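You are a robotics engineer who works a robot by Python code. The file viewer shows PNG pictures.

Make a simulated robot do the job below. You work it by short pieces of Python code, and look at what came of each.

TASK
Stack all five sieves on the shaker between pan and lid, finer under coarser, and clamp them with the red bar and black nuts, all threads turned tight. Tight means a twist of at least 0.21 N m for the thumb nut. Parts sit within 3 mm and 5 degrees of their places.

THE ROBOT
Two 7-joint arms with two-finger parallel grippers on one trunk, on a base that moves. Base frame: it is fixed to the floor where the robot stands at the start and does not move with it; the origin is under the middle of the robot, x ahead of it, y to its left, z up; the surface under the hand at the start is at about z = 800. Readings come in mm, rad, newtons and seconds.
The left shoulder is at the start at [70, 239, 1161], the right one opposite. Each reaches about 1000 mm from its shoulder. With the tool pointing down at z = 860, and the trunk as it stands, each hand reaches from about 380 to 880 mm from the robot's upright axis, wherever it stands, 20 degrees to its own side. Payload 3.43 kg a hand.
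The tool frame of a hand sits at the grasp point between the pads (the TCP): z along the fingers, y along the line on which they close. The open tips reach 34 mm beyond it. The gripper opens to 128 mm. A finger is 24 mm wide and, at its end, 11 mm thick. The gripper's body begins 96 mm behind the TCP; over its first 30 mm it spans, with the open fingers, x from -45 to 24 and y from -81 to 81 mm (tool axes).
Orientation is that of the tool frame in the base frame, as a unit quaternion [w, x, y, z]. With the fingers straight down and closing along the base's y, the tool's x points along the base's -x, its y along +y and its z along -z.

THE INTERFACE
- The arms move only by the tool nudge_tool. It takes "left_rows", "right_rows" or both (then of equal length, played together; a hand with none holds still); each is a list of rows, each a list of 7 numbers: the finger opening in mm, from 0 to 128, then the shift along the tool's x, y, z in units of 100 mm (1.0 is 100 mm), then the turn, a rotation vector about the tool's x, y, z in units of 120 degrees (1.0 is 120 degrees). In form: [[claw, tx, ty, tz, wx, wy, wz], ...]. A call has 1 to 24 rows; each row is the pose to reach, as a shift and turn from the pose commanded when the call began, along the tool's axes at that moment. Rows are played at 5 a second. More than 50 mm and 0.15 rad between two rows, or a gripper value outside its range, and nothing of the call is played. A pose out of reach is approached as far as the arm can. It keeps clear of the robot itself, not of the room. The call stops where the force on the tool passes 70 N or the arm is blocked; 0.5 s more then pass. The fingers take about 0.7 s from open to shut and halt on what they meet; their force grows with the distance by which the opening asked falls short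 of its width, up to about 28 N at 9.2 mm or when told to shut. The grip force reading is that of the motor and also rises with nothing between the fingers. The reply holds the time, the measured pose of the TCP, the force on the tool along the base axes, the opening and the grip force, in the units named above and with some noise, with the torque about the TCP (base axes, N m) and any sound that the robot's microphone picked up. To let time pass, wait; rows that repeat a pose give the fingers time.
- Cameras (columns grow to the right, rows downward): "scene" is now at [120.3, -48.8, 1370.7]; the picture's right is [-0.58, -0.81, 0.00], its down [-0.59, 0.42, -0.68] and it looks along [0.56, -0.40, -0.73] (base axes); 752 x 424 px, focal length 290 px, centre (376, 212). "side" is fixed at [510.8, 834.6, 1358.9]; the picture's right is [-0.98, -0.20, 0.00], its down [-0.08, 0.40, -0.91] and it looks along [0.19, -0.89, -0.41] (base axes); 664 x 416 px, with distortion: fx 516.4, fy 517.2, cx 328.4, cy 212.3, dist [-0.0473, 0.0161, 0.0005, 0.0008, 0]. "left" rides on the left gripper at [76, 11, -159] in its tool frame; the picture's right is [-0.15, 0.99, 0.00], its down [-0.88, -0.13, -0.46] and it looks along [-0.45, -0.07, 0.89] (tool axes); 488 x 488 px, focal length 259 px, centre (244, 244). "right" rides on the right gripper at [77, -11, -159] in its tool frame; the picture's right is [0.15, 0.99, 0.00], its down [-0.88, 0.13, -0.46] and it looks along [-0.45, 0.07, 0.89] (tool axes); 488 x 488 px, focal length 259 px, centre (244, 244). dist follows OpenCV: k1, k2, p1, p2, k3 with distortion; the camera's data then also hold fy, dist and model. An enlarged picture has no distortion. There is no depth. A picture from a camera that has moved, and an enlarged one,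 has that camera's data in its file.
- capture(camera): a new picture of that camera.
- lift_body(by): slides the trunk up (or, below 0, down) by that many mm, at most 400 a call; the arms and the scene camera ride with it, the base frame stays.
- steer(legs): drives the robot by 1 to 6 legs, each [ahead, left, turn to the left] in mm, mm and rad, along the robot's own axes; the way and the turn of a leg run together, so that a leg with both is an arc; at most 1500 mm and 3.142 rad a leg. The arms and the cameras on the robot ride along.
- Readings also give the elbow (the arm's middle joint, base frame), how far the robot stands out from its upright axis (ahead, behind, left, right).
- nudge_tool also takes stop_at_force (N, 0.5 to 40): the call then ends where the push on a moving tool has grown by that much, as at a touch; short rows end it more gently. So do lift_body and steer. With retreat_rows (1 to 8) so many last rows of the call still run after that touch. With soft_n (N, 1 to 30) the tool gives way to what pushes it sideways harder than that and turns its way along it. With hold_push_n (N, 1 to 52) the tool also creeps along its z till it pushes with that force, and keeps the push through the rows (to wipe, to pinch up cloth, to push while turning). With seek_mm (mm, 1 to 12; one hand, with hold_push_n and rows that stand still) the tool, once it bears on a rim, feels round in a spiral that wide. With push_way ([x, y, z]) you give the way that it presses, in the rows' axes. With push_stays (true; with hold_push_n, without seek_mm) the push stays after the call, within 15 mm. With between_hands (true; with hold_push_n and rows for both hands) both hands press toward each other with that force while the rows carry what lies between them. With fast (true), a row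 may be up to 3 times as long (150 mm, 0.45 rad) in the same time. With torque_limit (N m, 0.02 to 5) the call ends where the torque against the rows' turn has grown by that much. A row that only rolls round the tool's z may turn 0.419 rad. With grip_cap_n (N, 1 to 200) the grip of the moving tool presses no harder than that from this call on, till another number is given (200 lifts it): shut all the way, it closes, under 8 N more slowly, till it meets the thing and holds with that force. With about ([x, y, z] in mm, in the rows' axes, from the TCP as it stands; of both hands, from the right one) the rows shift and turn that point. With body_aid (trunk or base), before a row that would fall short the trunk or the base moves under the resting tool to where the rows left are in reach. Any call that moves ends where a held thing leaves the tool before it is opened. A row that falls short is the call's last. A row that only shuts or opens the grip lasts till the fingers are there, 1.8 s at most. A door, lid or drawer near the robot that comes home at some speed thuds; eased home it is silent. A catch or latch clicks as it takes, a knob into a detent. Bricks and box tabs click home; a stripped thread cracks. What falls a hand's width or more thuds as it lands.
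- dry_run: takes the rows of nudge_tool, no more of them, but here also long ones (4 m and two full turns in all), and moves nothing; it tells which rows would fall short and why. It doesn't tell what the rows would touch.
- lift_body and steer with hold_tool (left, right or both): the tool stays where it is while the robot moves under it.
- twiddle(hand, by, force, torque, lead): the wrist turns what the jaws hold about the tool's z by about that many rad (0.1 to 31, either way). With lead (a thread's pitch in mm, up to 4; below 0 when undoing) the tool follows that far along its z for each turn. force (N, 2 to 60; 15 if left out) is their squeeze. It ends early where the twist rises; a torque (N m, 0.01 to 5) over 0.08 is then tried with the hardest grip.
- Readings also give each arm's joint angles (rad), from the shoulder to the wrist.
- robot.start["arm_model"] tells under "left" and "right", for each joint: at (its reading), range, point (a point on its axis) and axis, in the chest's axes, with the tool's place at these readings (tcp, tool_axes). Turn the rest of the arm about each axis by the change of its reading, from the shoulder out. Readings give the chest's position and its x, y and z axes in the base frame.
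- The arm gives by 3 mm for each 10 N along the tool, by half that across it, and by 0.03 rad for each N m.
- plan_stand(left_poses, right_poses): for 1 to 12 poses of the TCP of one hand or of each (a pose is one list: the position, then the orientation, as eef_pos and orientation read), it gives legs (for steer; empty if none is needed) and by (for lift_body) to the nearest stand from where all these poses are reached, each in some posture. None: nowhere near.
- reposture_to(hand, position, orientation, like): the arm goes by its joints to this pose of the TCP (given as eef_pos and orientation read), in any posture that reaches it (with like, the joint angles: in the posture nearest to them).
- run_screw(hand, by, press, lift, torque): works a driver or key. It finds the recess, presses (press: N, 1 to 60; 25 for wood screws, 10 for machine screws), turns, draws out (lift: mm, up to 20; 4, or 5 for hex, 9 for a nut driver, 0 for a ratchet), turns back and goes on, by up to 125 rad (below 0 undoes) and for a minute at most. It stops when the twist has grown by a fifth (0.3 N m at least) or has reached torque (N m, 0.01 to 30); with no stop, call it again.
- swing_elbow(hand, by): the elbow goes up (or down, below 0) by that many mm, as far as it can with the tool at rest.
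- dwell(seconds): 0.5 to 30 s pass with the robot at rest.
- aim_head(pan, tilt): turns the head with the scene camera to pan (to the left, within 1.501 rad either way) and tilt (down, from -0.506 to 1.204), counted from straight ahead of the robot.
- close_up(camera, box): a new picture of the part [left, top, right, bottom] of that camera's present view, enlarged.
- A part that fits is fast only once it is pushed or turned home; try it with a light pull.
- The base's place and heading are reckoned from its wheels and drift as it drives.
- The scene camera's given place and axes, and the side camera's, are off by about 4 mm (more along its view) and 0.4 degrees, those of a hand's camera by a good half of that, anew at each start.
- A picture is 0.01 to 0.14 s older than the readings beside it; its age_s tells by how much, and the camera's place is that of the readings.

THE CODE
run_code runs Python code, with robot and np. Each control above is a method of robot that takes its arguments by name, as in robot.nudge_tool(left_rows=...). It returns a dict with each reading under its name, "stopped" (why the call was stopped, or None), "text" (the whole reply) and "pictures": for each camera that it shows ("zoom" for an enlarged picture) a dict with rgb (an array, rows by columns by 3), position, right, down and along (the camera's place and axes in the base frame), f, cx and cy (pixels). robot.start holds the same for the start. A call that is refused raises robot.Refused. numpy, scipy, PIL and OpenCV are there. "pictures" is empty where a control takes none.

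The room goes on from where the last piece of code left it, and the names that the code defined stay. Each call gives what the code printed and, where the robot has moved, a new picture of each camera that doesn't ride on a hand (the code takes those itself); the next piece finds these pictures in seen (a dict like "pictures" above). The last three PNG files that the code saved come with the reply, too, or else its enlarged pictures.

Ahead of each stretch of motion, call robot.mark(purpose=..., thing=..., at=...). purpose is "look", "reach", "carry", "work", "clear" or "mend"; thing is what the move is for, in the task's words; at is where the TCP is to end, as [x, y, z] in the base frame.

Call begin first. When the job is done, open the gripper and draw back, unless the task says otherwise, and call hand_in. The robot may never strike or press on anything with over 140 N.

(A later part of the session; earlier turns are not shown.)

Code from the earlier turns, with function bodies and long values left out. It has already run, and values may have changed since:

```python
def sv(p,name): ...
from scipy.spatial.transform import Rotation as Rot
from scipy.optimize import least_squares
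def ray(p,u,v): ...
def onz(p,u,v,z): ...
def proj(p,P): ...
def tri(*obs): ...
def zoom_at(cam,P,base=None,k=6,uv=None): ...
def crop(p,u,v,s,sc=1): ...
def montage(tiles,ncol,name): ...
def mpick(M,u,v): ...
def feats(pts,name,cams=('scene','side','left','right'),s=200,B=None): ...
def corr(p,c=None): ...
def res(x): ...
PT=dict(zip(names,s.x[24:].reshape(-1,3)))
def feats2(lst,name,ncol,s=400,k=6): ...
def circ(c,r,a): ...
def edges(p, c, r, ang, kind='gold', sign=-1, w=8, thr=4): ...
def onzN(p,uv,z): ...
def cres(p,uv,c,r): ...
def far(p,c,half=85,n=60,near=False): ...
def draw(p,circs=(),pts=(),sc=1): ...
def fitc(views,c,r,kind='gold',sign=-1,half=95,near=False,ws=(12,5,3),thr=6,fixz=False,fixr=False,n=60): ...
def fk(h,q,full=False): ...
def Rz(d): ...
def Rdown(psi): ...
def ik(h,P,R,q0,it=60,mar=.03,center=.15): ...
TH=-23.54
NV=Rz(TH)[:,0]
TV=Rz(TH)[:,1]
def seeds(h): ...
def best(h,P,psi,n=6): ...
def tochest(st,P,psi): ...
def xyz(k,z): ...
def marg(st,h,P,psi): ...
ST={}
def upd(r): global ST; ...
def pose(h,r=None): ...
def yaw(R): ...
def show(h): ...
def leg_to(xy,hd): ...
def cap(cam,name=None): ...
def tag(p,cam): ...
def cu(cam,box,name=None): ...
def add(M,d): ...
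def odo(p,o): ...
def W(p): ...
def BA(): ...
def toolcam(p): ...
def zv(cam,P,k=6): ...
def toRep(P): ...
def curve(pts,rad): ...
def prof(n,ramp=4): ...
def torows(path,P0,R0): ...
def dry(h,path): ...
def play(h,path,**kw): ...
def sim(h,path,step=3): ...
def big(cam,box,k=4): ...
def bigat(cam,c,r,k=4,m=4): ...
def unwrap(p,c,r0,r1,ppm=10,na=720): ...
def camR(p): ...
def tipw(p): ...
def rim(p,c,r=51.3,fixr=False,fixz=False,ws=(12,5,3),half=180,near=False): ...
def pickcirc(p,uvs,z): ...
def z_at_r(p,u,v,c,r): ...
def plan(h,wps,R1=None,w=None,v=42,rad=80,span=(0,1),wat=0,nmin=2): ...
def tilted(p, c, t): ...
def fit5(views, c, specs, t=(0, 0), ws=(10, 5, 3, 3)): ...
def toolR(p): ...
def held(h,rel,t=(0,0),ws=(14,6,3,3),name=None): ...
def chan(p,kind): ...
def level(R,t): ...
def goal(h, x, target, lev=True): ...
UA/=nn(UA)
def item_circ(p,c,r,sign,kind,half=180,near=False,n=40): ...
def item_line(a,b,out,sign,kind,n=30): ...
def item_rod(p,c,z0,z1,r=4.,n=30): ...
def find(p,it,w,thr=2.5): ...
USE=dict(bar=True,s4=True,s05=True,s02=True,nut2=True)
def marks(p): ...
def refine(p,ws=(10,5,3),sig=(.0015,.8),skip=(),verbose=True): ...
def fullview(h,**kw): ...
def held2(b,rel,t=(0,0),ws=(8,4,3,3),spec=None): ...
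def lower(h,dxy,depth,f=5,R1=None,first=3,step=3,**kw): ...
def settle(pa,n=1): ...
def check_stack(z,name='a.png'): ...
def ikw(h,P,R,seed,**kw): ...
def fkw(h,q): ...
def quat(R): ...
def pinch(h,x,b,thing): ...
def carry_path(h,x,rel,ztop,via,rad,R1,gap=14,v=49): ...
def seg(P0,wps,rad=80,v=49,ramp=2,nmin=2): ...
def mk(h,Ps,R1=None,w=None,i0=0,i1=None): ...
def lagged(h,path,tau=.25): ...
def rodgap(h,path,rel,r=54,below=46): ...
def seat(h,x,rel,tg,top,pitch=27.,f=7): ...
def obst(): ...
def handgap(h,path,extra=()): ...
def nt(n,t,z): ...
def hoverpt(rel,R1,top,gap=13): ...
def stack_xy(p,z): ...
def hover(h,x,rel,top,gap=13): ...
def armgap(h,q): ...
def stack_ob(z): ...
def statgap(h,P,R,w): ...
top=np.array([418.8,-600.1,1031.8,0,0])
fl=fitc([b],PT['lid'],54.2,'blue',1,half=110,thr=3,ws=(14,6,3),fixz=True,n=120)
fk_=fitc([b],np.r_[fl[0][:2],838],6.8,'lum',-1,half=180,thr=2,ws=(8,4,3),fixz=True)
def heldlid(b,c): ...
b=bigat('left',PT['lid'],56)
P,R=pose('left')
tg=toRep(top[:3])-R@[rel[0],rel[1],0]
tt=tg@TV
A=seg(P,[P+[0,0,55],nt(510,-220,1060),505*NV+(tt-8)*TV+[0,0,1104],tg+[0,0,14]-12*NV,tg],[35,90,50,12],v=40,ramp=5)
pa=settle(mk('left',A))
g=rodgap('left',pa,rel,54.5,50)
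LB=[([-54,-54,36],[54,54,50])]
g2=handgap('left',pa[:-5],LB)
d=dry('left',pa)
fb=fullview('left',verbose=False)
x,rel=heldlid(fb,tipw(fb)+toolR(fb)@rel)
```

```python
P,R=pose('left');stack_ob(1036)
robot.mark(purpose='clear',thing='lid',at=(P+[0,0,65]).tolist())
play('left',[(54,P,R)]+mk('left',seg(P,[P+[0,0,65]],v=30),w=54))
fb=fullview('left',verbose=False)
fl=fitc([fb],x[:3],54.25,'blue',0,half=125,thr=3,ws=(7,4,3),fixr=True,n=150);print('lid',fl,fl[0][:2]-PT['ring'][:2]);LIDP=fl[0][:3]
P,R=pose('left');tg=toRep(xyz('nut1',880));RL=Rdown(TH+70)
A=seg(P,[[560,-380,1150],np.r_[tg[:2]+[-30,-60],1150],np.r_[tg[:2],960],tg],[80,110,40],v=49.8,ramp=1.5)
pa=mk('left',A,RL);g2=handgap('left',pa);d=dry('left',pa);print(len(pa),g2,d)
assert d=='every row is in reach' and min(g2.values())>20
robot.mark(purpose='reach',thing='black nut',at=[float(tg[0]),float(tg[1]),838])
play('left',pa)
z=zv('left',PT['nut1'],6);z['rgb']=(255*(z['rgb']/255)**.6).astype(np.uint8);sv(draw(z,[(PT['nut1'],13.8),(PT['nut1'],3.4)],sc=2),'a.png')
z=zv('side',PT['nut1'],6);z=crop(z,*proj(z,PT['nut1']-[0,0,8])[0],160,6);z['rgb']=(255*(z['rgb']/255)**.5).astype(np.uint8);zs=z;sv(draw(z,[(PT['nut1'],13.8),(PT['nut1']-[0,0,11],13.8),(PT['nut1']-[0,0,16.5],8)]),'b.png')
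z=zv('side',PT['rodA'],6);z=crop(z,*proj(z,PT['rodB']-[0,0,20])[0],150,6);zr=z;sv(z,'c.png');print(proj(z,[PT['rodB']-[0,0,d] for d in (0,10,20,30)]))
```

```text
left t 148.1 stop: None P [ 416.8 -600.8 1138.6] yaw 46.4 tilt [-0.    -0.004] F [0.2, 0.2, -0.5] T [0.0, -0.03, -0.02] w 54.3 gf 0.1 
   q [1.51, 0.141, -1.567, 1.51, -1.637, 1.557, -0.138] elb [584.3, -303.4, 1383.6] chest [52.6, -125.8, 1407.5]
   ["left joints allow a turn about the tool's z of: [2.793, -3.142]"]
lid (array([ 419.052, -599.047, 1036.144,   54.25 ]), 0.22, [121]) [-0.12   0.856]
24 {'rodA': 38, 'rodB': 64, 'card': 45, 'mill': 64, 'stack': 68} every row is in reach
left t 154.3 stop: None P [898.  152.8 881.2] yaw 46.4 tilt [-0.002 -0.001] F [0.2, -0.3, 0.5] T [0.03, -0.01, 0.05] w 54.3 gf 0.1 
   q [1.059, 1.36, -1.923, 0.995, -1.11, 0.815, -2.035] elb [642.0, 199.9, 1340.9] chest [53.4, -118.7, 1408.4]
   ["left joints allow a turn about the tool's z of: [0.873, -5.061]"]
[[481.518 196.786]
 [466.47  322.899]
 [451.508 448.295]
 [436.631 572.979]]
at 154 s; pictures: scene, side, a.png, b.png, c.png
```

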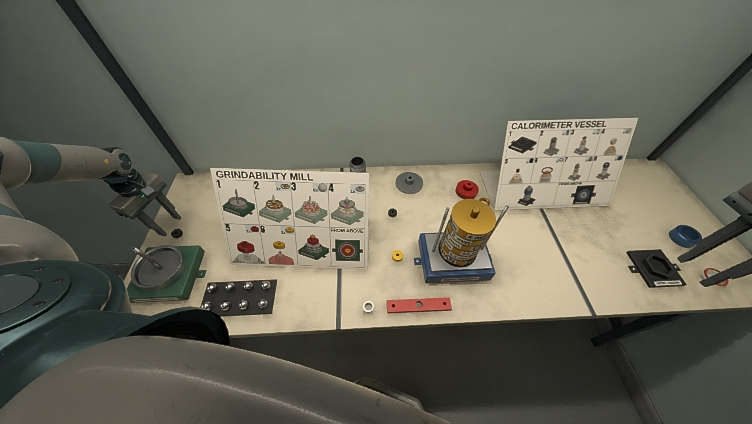

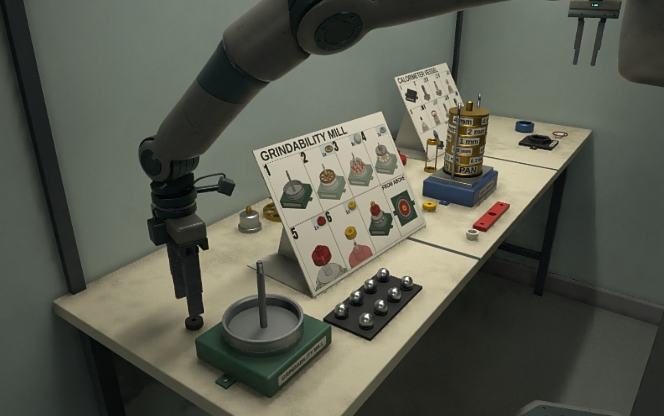

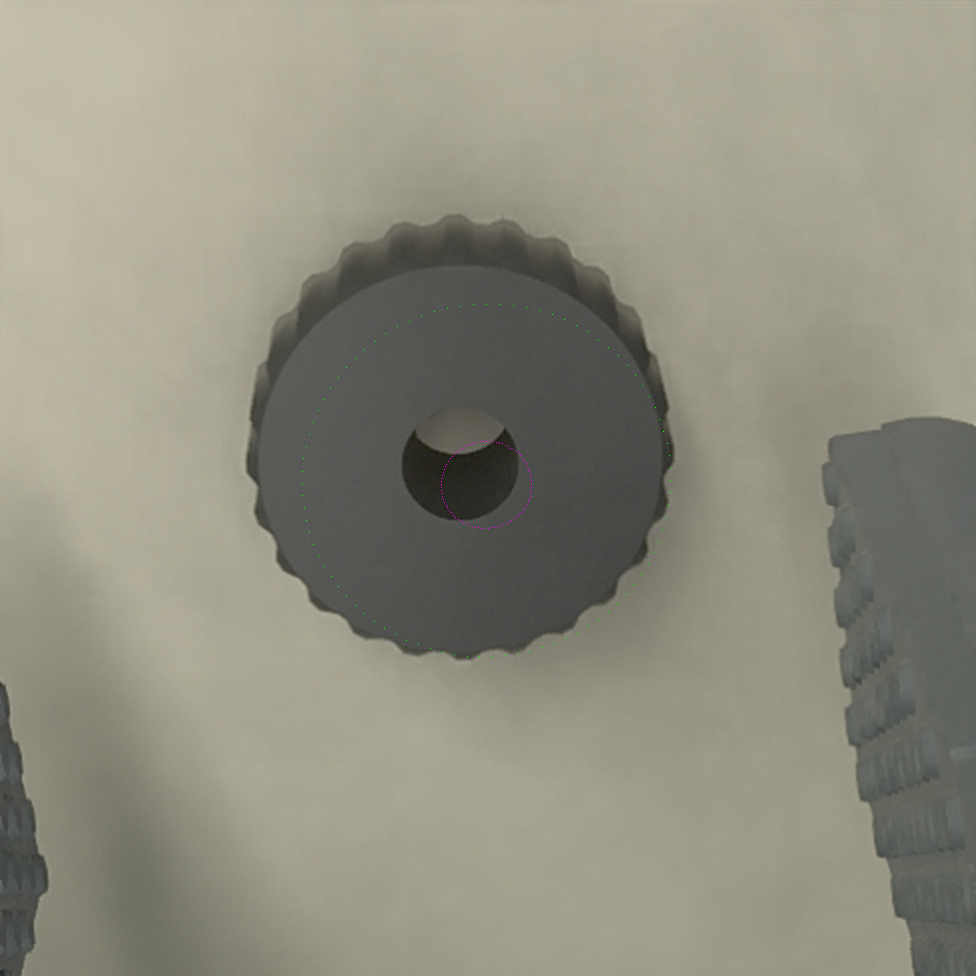

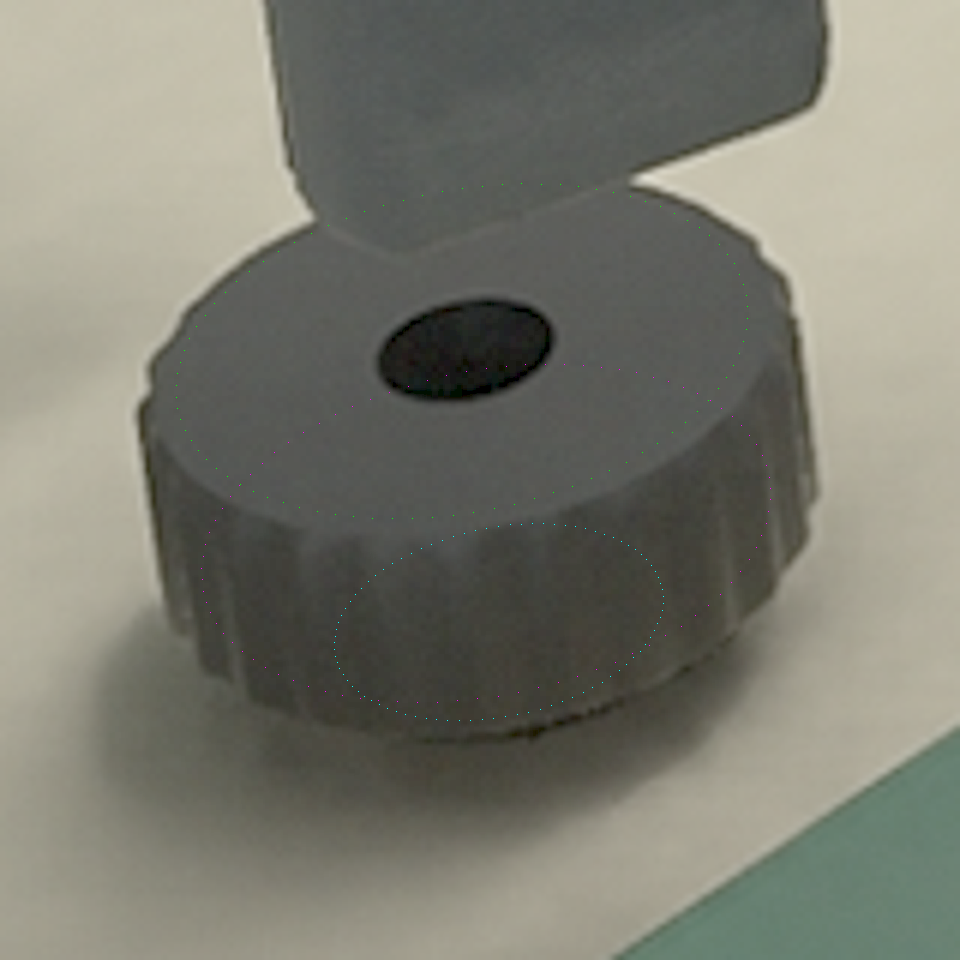

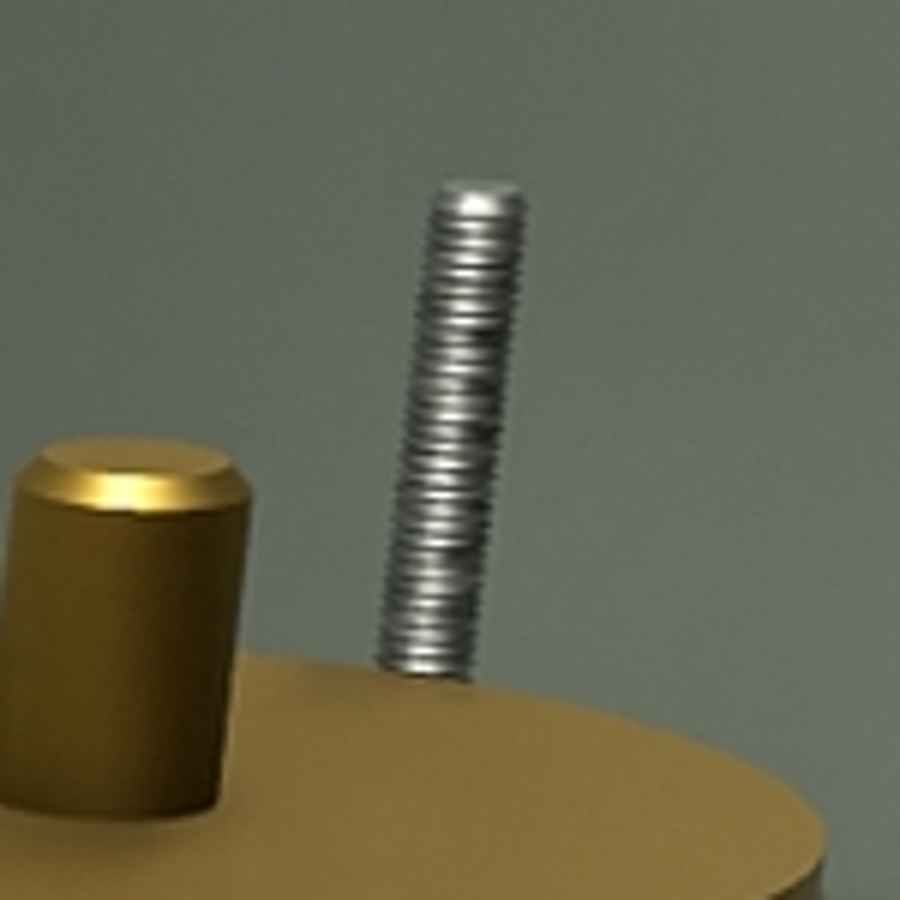

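```python
P,R=pose('right');ub=PT['barA']-PT['barB'];ab=np.degrees(np.arctan2(ub[1],ub[0]));RB=Rdown(ab-180);tg=toRep(xyz('barM',872))
A=seg(P,[nt(430,-400,980),tg+[0,0,50],tg],[100,40],v=46,ramp=3)
pa=settle(mk('right',A,RB,w=58,i1=10));g2=handgap('right',pa);d=dry('right',pa);print(P,len(pa),g2,d)
assert d=='every row is in reach' and min(g2.values())>20
robot.mark(purpose='reach',thing='red bar',at=[float(tg[0]),float(tg[1]),836])
play('right',pa);print(tg,ab-180)
fb=fullview('right')
def holes(p,A_,B_,M_,ws=(8,4,3)):
    return [fitc([p],c,r,'red',1,half=70 if r>6 else hf,near=True,thr=2,ws=ws,fixz=True) for c,r,hf in((A_,4.9,180),(B_,4.9,80),(M_,9.9,70))]
for c,r in((PT['barA'],4.9),(PT['barB'],4.9),(PT['barM'],9.9)): print(fitc([fb],c,r,'lum',0,half=180,thr=1.5,ws=(6,4,3),fixz=True),c)
print('tip',tipw(fb),'toolR yaw',yaw(toolR(fb)),toolR(fb)[:,2],'rel',toolR(fb).T@(PT['barM']-tipw(fb)))
sv(draw(crop(fb,976,800,1000),[(PT['barA'],4.9),(PT['barB'],4.9),(PT['barM'],9.9)]),'a.png')
P,R=pose('right');sp=zv('side',xyz('barM',825),6);Rt=toolR(fb)
sv(draw(sp,[],proj(sp,[tipw(fb)+Rt@np.array([12,y,0]) for y in(-29,29,-40,40)]+[PT['barc1']-[0,0,11],PT['barc2']-[0,0,11]]),sc=2),'b.png')
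```

```text
[  95.2 -804.  1174.9] 17 {'rodA': 55, 'rodB': 101, 'card': 144, 'mill': 625, 'stack': 29} every row is in reach
right t 158.0 stop: None P [ 344.9 -426.6  873.7] yaw -114.0 tilt [-0.003  0.001] F [-0.4, -0.4, 0.2] T [-0.02, -0.05, 0.01] w 57.7 gf 0.1 
   q [1.0, 0.283, -1.733, 1.833, -2.192, 1.429, -0.335] elb [91.8, -647.6, 1176.9] chest [55.8, -117.9, 1408.7]
   ["right joints allow a turn about the tool's z of: [4.014, -3.142]"]
[ 342.608 -427.924  872.   ] -114.04885181049403
right refine dpos [-0.15 -0.14  0.27] drot [ 0.   -0.03 -0.01] {'pA': (26, -0.0), 'barA': (20, 1.4), 'barB': (24, 1.0), 'barM': (16, 1.4), 'yellow': (18, 1.2), 'white': (12, 0.6)}
(array([ 372.626, -361.448,  811.5  ,    5.279]), 0.01, [60]) [ 372.79  -361.339  811.5  ]
(array([ 313.832, -493.063,  811.458,    5.15 ]), 0.24, [60]) [ 313.991 -493.103  811.458]
(array([ 343.257, -427.411,  811.488,   10.434]), 0.49, [60]) [ 343.339 -427.214  811.488]
tip [ 344.707 -425.363  840.332] toolR yaw -113.92933971542149 [-0.004  0.    -1.   ] rel [-2.212 -0.402 28.849]
at 158 s; pictures: scene, side, a.png, b.png
```

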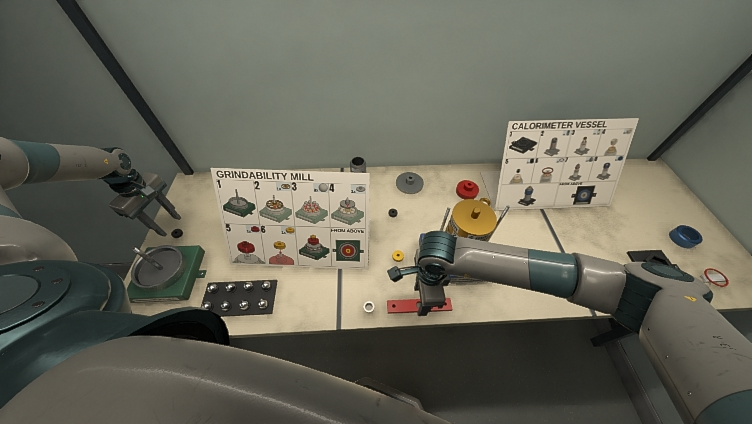

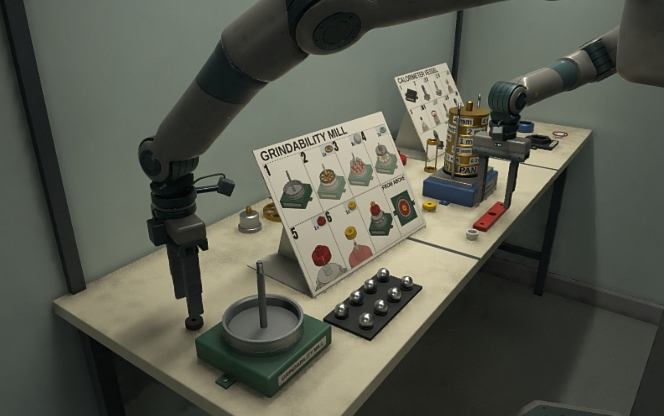

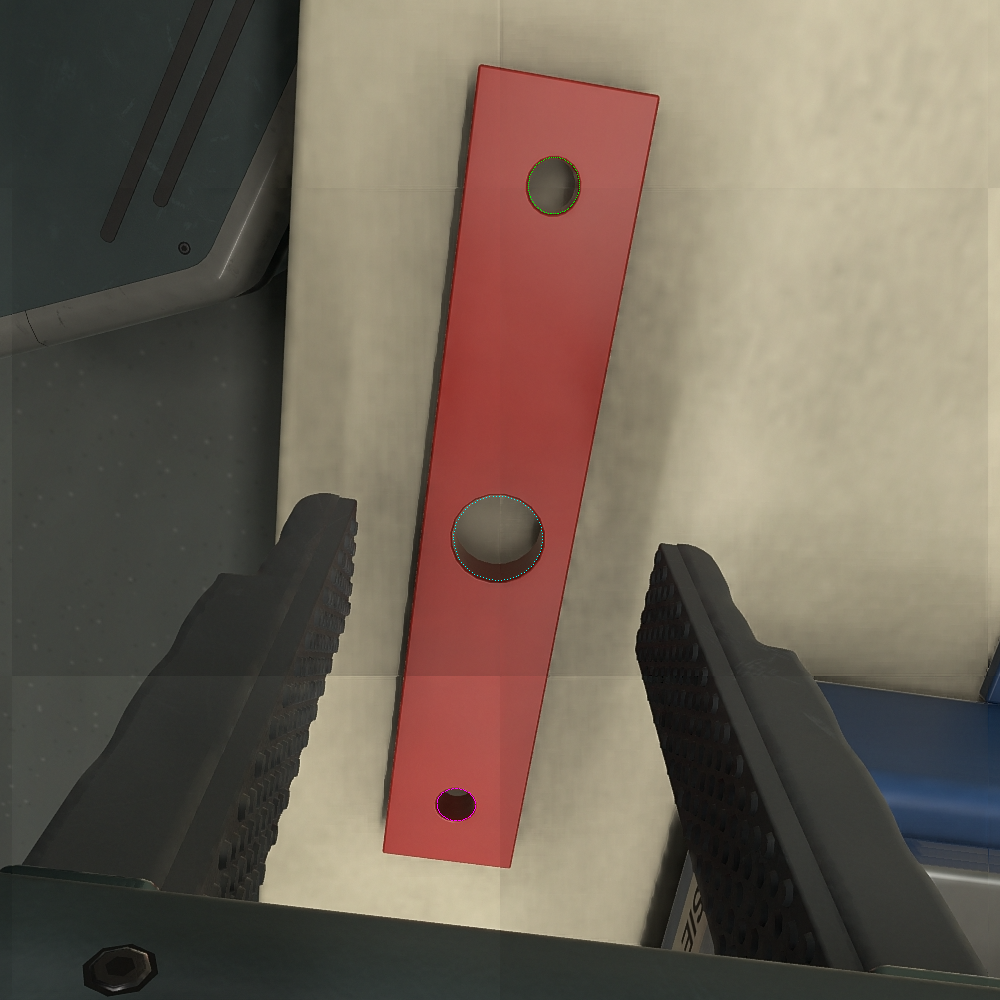

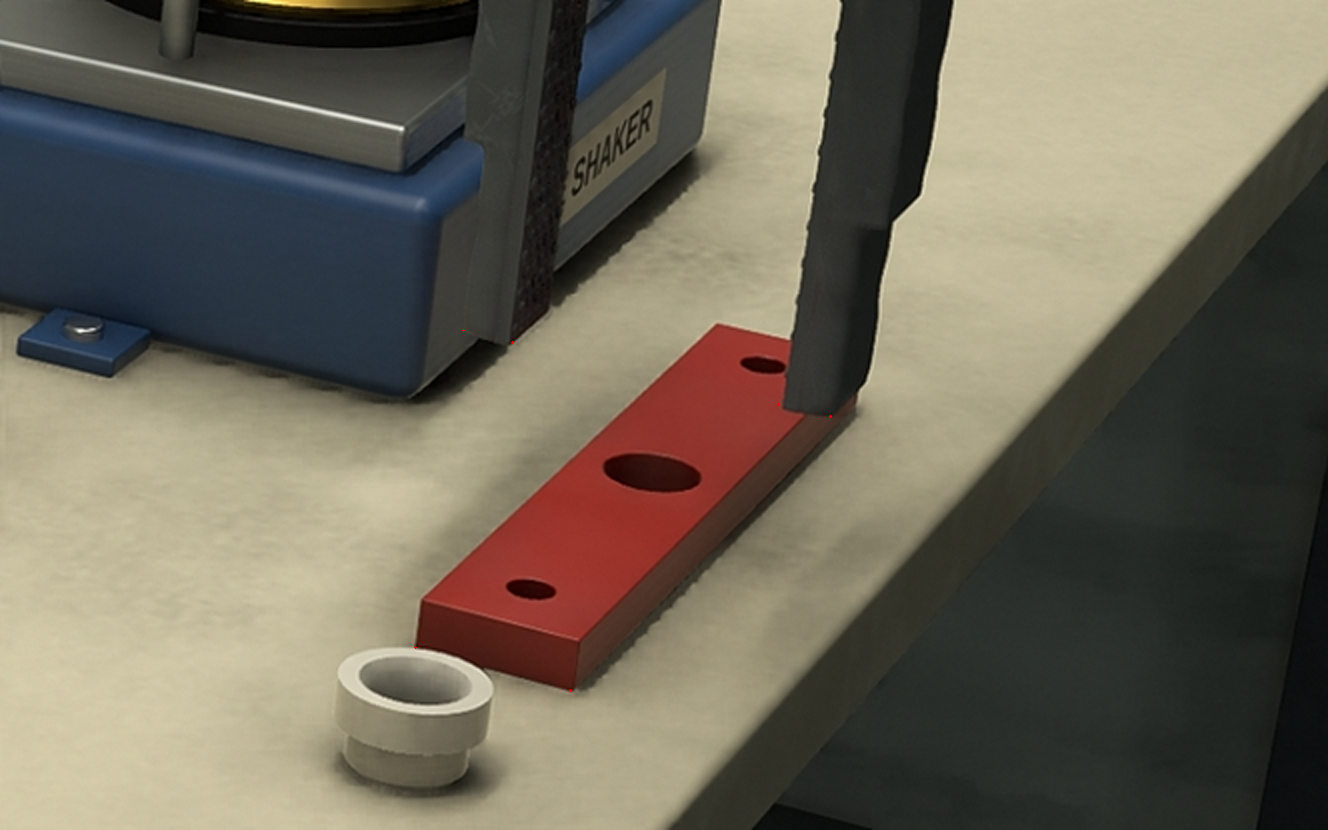

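```python
P,R=pose('right');tg=P+[-.9,-1.4,-36.9]
pa=settle(plan('right',[tg],v=16));play('right',pa+[(0,)+pa[-1][1:]],grip_cap_n=200);USE['bar']=False
def barfit(p,c,Rb,ws=(12,6,3,3)):
    # c: top centre, Rb: columns = along bar, across, up
    chan(p,'lum');chan(p,'red');y=np.zeros(6)
    a=np.linspace(0,6.28,40);cs=np.c_[np.cos(a),np.sin(a),0*a];tn=np.c_[-np.sin(a),np.cos(a),0*a]
    I=[(cs*r+[x0,0,0],tn,cs,1,'red') for x0,r in((72.14,5.15),(-72.14,5.15),(0,10.35))]
    I=[(X,T,O,0,'lum') for X,T,O,_,_ in I]
    I+=[item_line([-88,s*16.8,0],[88,s*16.8,0],[0,s,0],0,'lum',50) for s in(-1,1)]+[item_line([s*89.9,-16,0],[s*89.9,16,0],[s,0,0],0,'lum',20) for s in(-1,1)]
    def local(y):
        Rm=Rb@Rot.from_rotvec(y[3:]).as_matrix();q=dict(p)
        for k in('right','down','along'): q[k]=Rm.T@p[k]
        q['position']=Rm.T@(p['position']-c-y[:3]);return q
    for w in ws:
        F=[find(local(y),it,w,1.5) for it in I];X,U,N=[np.vstack([v[i] for v in F]) for i in range(3)]
        s=least_squares(lambda y:((proj(local(y),X)-U)*N).sum(1),y,loss='cauchy',x_scale=[1,1,1,.01,.01,.01]);y=s.x
    c2=c+y[:3];R2=Rb@Rot.from_rotvec(y[3:]).as_matrix()
    print('bar',c2.round(2),'yaw',np.degrees(np.arctan2(R2[1,0],R2[0,0])).round(2),'tilt',np.degrees(R2[:2,2]).round(2),'res',np.median(np.abs(s.fun)).round(2),[len(f[0]) for f in F],'rel',(toolR(p).T@(c2-tipw(p))).round(2))
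    return c2,R2
fb=fullview('right');cb,Rb=barfit(fb,PT['barM'],Rz(ab));relb=toolR(fb).T@(cb-tipw(fb));Rrel=toolR(fb).T@Rb
assert 30<ST['right_grip_width']<36
P,R=pose('right');ar=np.degrees(np.arctan2(UA[1],UA[0]));da=ar-np.degrees(np.arctan2(Rb[1,0],Rb[0,0]));RC=(PT['rodA']+PT['rodB'])/2
tg=P+RC+[0,0,11+9]-cb
A=seg(P,[P+[0,0,120],np.r_[P[:2]+.15*(tg-P)[:2],tg[2]+22],tg+[0,0,16],tg],[60,70,14],v=42,ramp=5)
pa=settle(mk('right',A,Rz(da)@R,i0=3,i1=12));BB=[([-90,-17,25],[90,17,37])];g2=handgap('right',pa[:-4],BB);d=dry('right',pa);print(len(pa),g2,d,da)
assert d=='every row is in reach' and min(g2.values())>10
robot.mark(purpose='carry',thing='red bar',at=(tg-[0,0,43]).tolist())
play('right',pa);print('aim',tg)
fb=fullview('right');cb,Rb=barfit(fb,tipw(fb)+toolR(fb)@relb,toolR(fb)@Rrel)
sv(draw(crop(fb,976,850,1000),[(PT['rodA'],3.1),(PT['rodB'],3.1),(cb+72.14*Rb[:,0],5.15),(cb-72.14*Rb[:,0],5.15)]),'a.png')
sv(draw(zv('side',RC,6),[(cb+72.14*Rb[:,0],5.15),(cb-72.14*Rb[:,0],5.15)],sc=2),'b.png')
print('A',PT['rodA']-cb-72.14*Rb[:,0],'B',PT['rodB']-cb+72.14*Rb[:,0])
```

```text
right t 159.7 stop: None P [ 343.8 -428.3  835.2] yaw -113.9 tilt [-0.003  0.001] F [0.0, 0.4, 0.2] T [0.1, 0.06, -0.02] w 33.9 gf 27.5 
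   q [0.956, 0.271, -1.759, 1.751, -2.232, 1.37, -0.372] elb [90.4, -637.0, 1161.4] chest [55.6, -117.8, 1408.7]
   ["right joints allow a turn about the tool's z of: [4.014, -2.967]"]
right refine dpos [-0.13  0.36 -0.31] drot [ 0.01 -0.01 -0.02] {'yellow': (12, 0.1)}
bar [ 344.29 -428.25  812.46] yaw 66.05 tilt [ 0.54 -0.65] res 0.46 [40, 40, 40, 49, 49, 0, 20] rel [-1.86  0.11 -8.73]
17 {'rodA': 24, 'rodB': 24, 'card': 108, 'mill': 624, 'stack': 44} every row is in reach 0.34916839081788
right t 163.4 stop: None P [ 415.8 -601.6 1113.2] yaw -114.0 tilt [0. 0.] F [-0.1, 0.1, -2.5] T [0.02, -0.03, -0.05] w 34.0 gf 27.9 
   q [1.367, 0.398, -1.433, 1.698, -1.754, 1.648, -0.698] elb [95.1, -716.2, 1328.9] chest [55.9, -119.7, 1409.5]
   ["right joints allow a turn about the tool's z of: [3.84, -2.269]"]
aim [ 418.602 -600.111 1112.935]
right refine dpos [0.3  0.77 0.68] drot [ 0.05  0.   -0.02] {'pA': (10, -1.1), 'pB': (9, -0.9), 'pF': (11, -0.5), 'pN': (14, -1.8), 'rodA0': (19, 0.0), 'ring': (14, 0.6), 'yellow': (18, 0.6)}
bar [ 415.07 -601.15 1089.85] yaw 65.88 tilt [-0.81  0.07] res 0.52 [40, 40, 40, 49, 49, 0, 19] rel [-1.85 -0.06 -8.58]
A [  3.423   1.354 -20.032] B [  4.628   0.839 -19.291]
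at 163 s; pictures: scene, side, a.png, b.png
```

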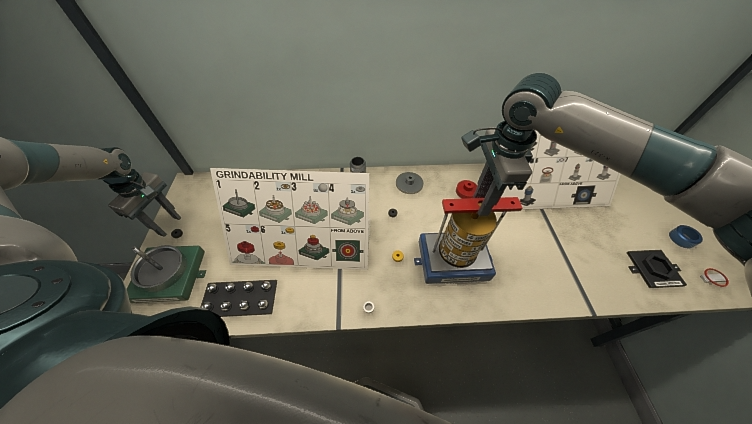

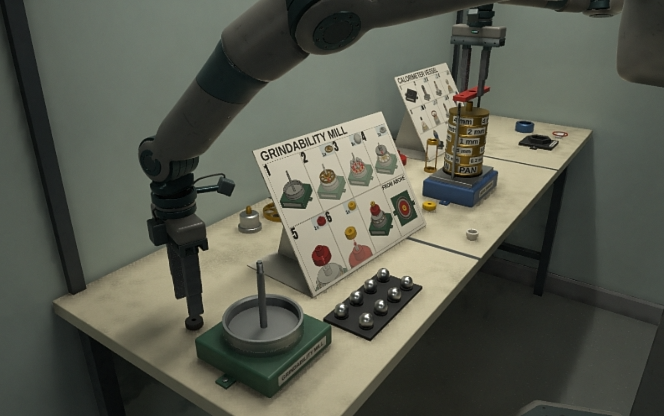

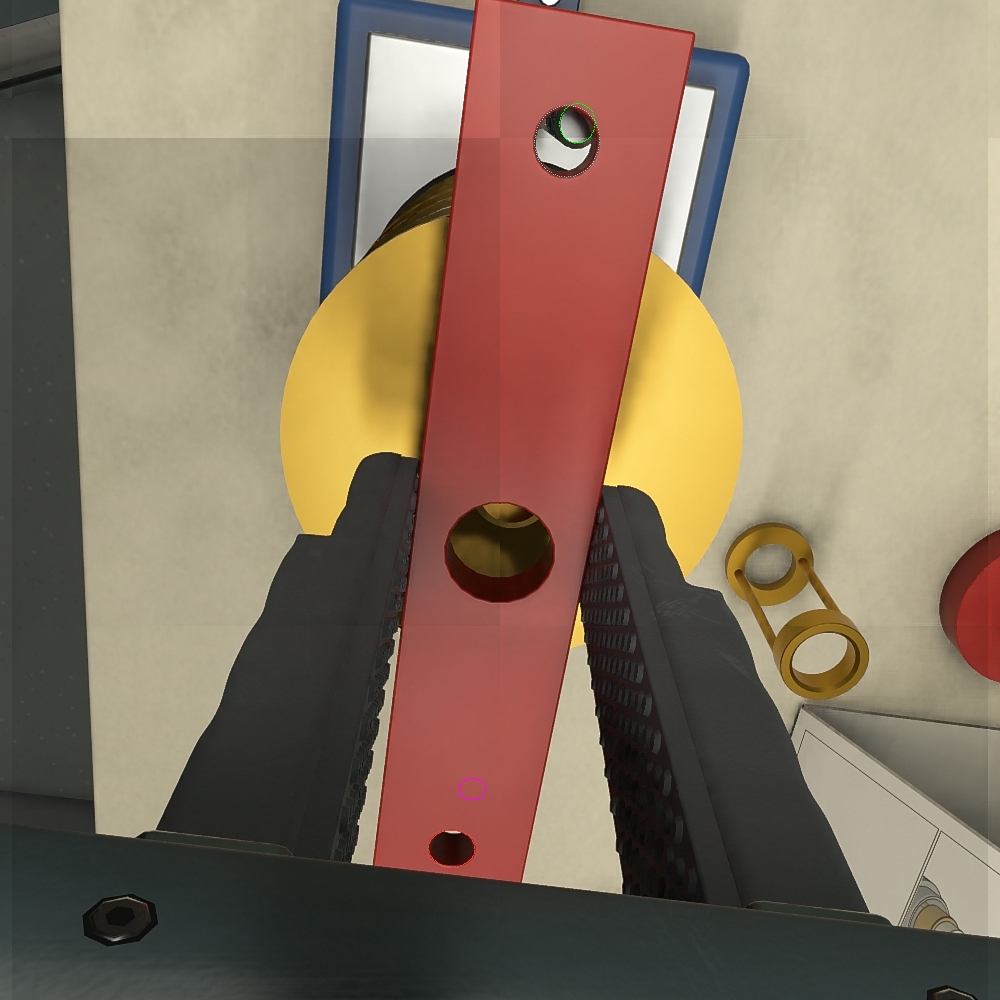

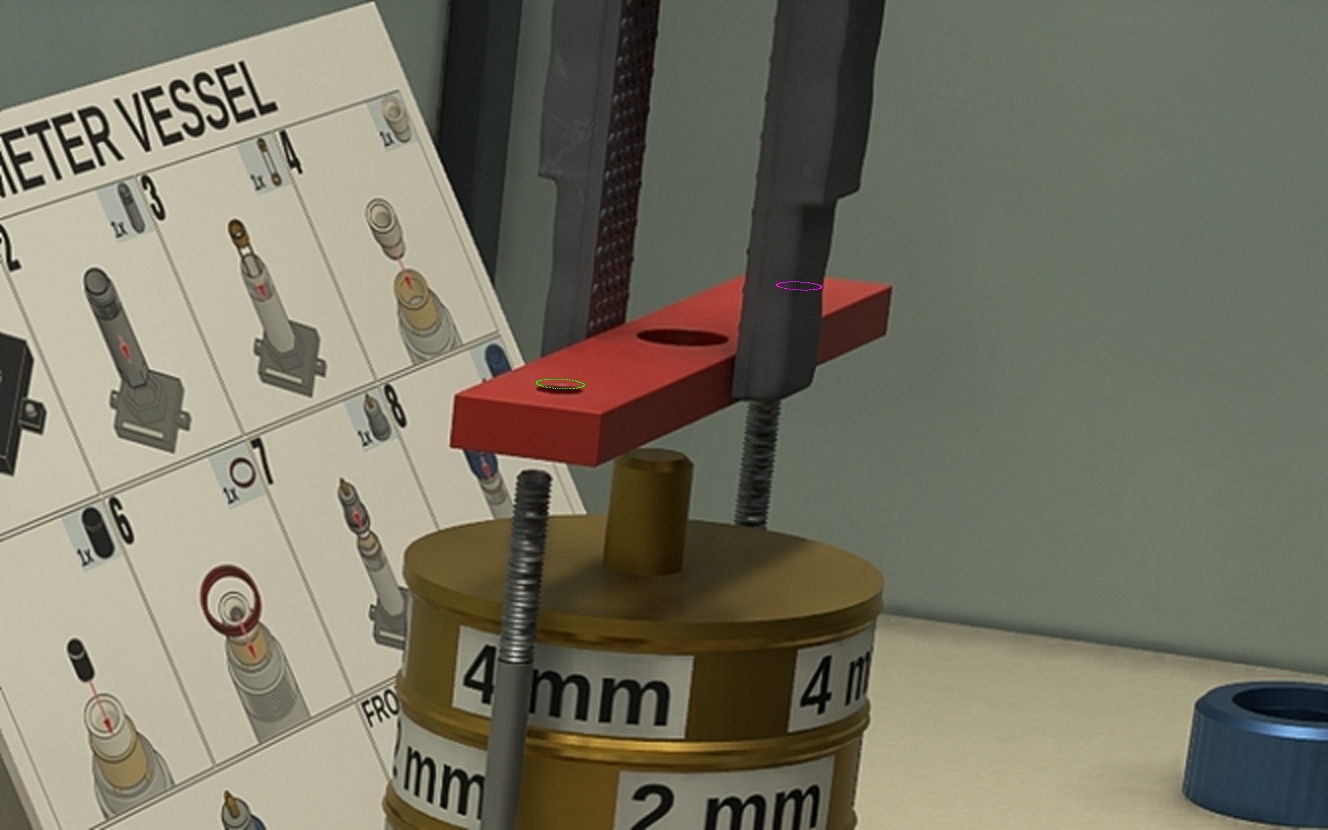

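```python
def barstate():
    global fb,cb,Rb
    fb=fullview('right');cb,Rb=barfit(fb,tipw(fb)+toolR(fb)@relb,toolR(fb)@Rrel,ws=(8,4,3))
    ra=fitc([fb],PT['rodA'],3.05,'lum',-1,half=180,thr=2,ws=(7,4,3),fixz=True);print('rodA seen',(ra[0][:3]-PT['rodA']).round(2),ra[0][3],ra[1:])
    fl=fitc([fb],LIDP,54.25,'blue',0,half=125,thr=3,ws=(6,4,3),fixr=True,fixz=True,n=150);print('lid seen',(fl[0][:3]-LIDP).round(2),fl[1:])
    print('A',(PT['rodA']-cb-72.14*Rb[:,0]).round(2),'B',(PT['rodB']-cb+72.14*Rb[:,0]).round(2))
    sv(draw(crop(fb,976,850,1000),[(PT['rodA'],3.1),(PT['rodB'],3.1)]),'a.png')
    sv(draw(zv('side',RC,6),[(cb+72.14*Rb[:,0],5.15)],sc=1.5),'b.png')
P,R=pose('right');tg=P+[3.7,1.0,-5]
play('right',[(0,P+[3.7,1.0,-2],Rz(.5)@R)]+[(0,tg,Rz(.5)@R)]*3)
barstate()
sb=refine(W(big('scene',[340,170,640,370],4)),verbose=False);barfit(sb,cb,Rb,ws=(5,3,3));
```

```text
right t 164.2 stop: None P [ 420.  -598.6 1107.9] yaw -113.5 tilt [-0.001  0.002] F [0.0, -0.1, -1.3] T [0.02, 0.03, 0.02] w 34.0 gf 27.8 
   q [1.363, 0.386, -1.438, 1.679, -1.759, 1.642, -0.712] elb [98.4, -716.6, 1328.3] chest [55.9, -119.8, 1409.5]
   ["right joints allow a turn about the tool's z of: [3.84, -2.269]"]
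right refine dpos [0.42 0.06 0.19] drot [0.02 0.03 0.02] {'pA': (11, -0.2), 'pN': (13, -0.3), 'rodA1': (8, -0.1), 'rodB0': (9, 0.1), 'ring': (10, 2.3), 'yellow': (24, 1.6)}
bar [ 419.71 -599.56 1084.25] yaw 66.5 tilt [-1.12  0.14] res 0.47 [34, 40, 40, 49, 49, 0, 20] rel [-1.86 -0.1  -8.71]
rodA seen [-0.63  0.68  0.  ] 3.0222295585362033 (0.01, [60])
lid seen [-1.17 -0.16  0.  ] (1.21, [90])
A [ -0.5   -0.56 -14.49] B [ -0.72  -0.44 -13.63]
Traceback (most recent call last):
  File "code64", line 13, in <module>
    sb=refine(W(big('scene',[340,170,640,370],4)),verbose=False);barfit(sb,cb,Rb,ws=(5,3,3));
                                                                 ~~~~~~^^^^^^^^^^^^^^^^^^^^^
  File "code63", line 19, in barfit
    print('bar',c2.round(2),'yaw',np.degrees(np.arctan2(R2[1,0],R2[0,0])).round(2),'tilt',np.degrees(R2[:2,2]).round(2),'res',np.median(np.abs(s.fun)).round(2),[len(f[0]) for f in F],'rel',(toolR(p).T@(c2-tipw(p))).round(2))
                                                                                                                                                                                              ~~~~~^^^
  File "code27", line 16, in toolR
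    def toolR(p): return camR(p)@TIP[p['cam']][1]
                                 ~~~^^^^^^^^^^
KeyError: 'scene'
at 164 s; pictures: scene, side, a.png, b.png
```

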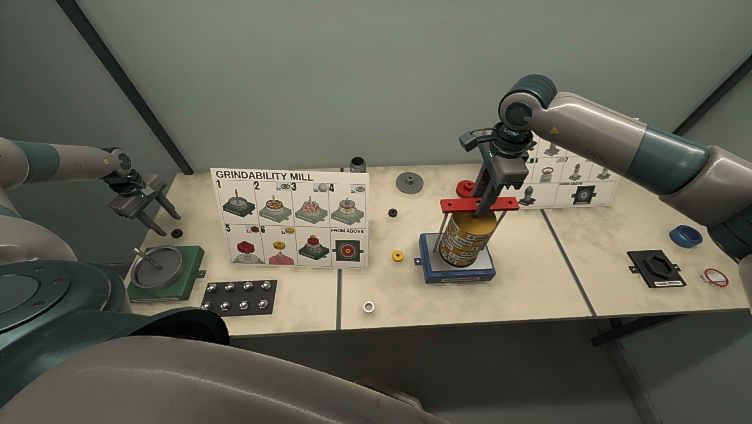

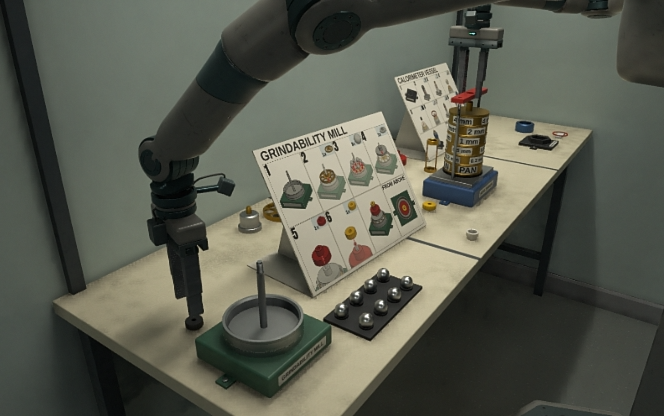

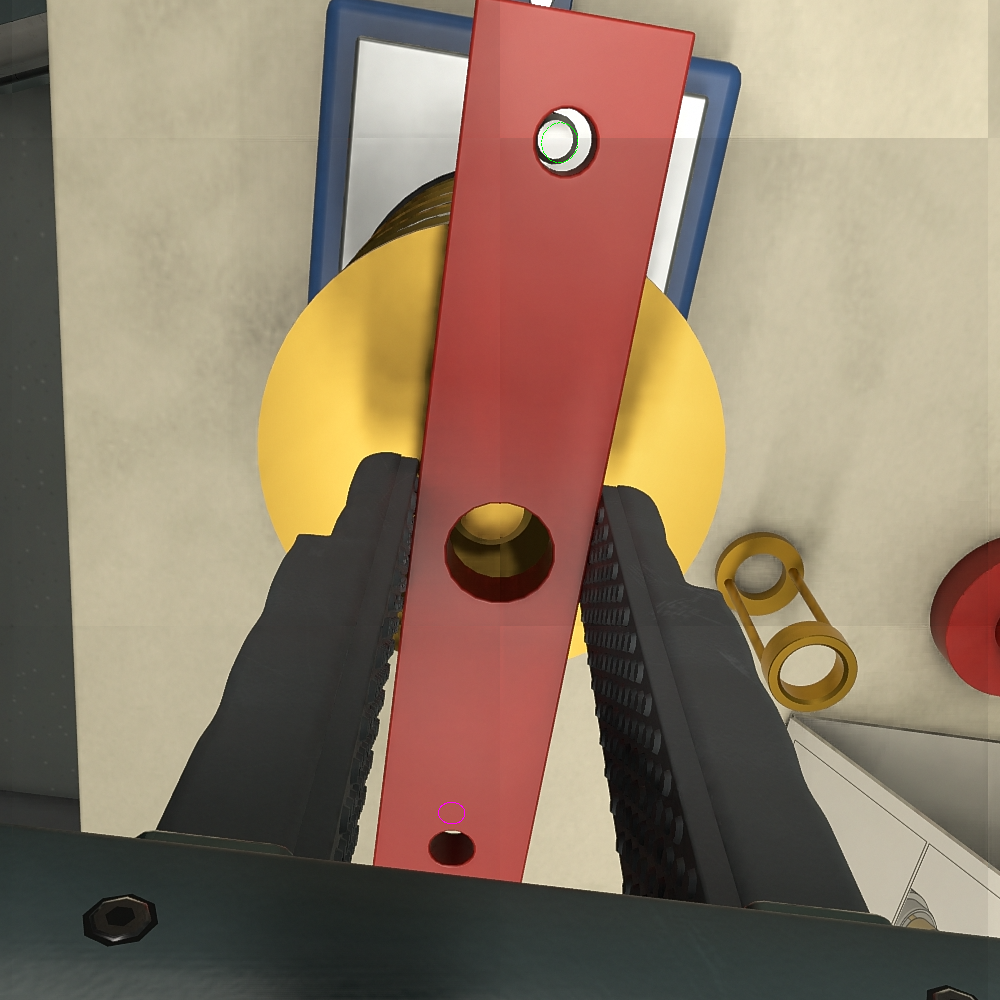

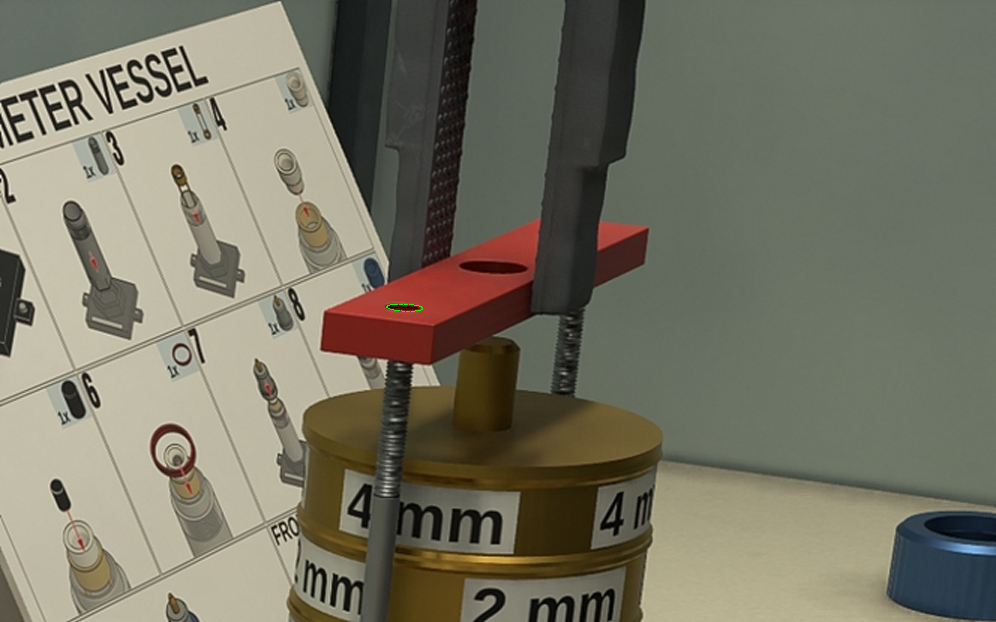

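```python
P,R=pose('right')
zs=[.5,1,3,5,7,10,13,16,20,24,28,32,35,38,41,44]
play('right',[(0,P+[-1.1,.1,-z],R) for z in zs],stop_at_force=9);print('down',P[2]-pose('right')[0][2])
barstate()
```

```text
right t 168.1 stop: stopped in row 16 (right hand): the force on the tool changed by as much as was asked; the commanded pose now lies on the row's line, as far along as the tool got P [ 420.2 -600.3 1071.4] yaw -113.5 tilt [-0.003  0.001] F [0.2, 0.7, 0.9] T [0.01, 0.0, -0.02] w 34.0 gf 28.2 
   q [1.316, 0.384, -1.466, 1.658, -1.806, 1.597, -0.728] elb [92.4, -710.9, 1311.1] chest [55.9, -119.5, 1409.4]
   ["right joints allow a turn about the tool's z of: [3.84, -2.269]", "stopped in row 16 (right hand): the force on the tool changed by as much as was asked; the commanded pose now lies on the row's line, as far along as the tool got"]
down 36.5
right refine dpos [0.48 0.95 0.27] drot [ 0.06 -0.    0.  ] {'pA': (12, -0.1), 'pN': (14, -0.5), 'rodA0': (14, 0.3), 'rodA1': (11, -0.2), 'ring': (8, 2.5), 'yellow': (24, 1.8)}
bar [ 418.98 -600.35 1047.75] yaw 66.49 tilt [-2.48  0.81] res 0.8 [40, 38, 29, 49, 49, 0, 18] rel [-1.85 -0.22 -8.81]
rodA seen [-0.48  0.51  0.  ] 3.012873897496773 (0.01, [60])
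lid seen [-0.8  -0.33  0.  ] (1.44, [85])
A [ 0.22  0.24 22.11] B [ 0.01  0.36 22.77]
at 168 s; pictures: scene, side, a.png, b.png
```

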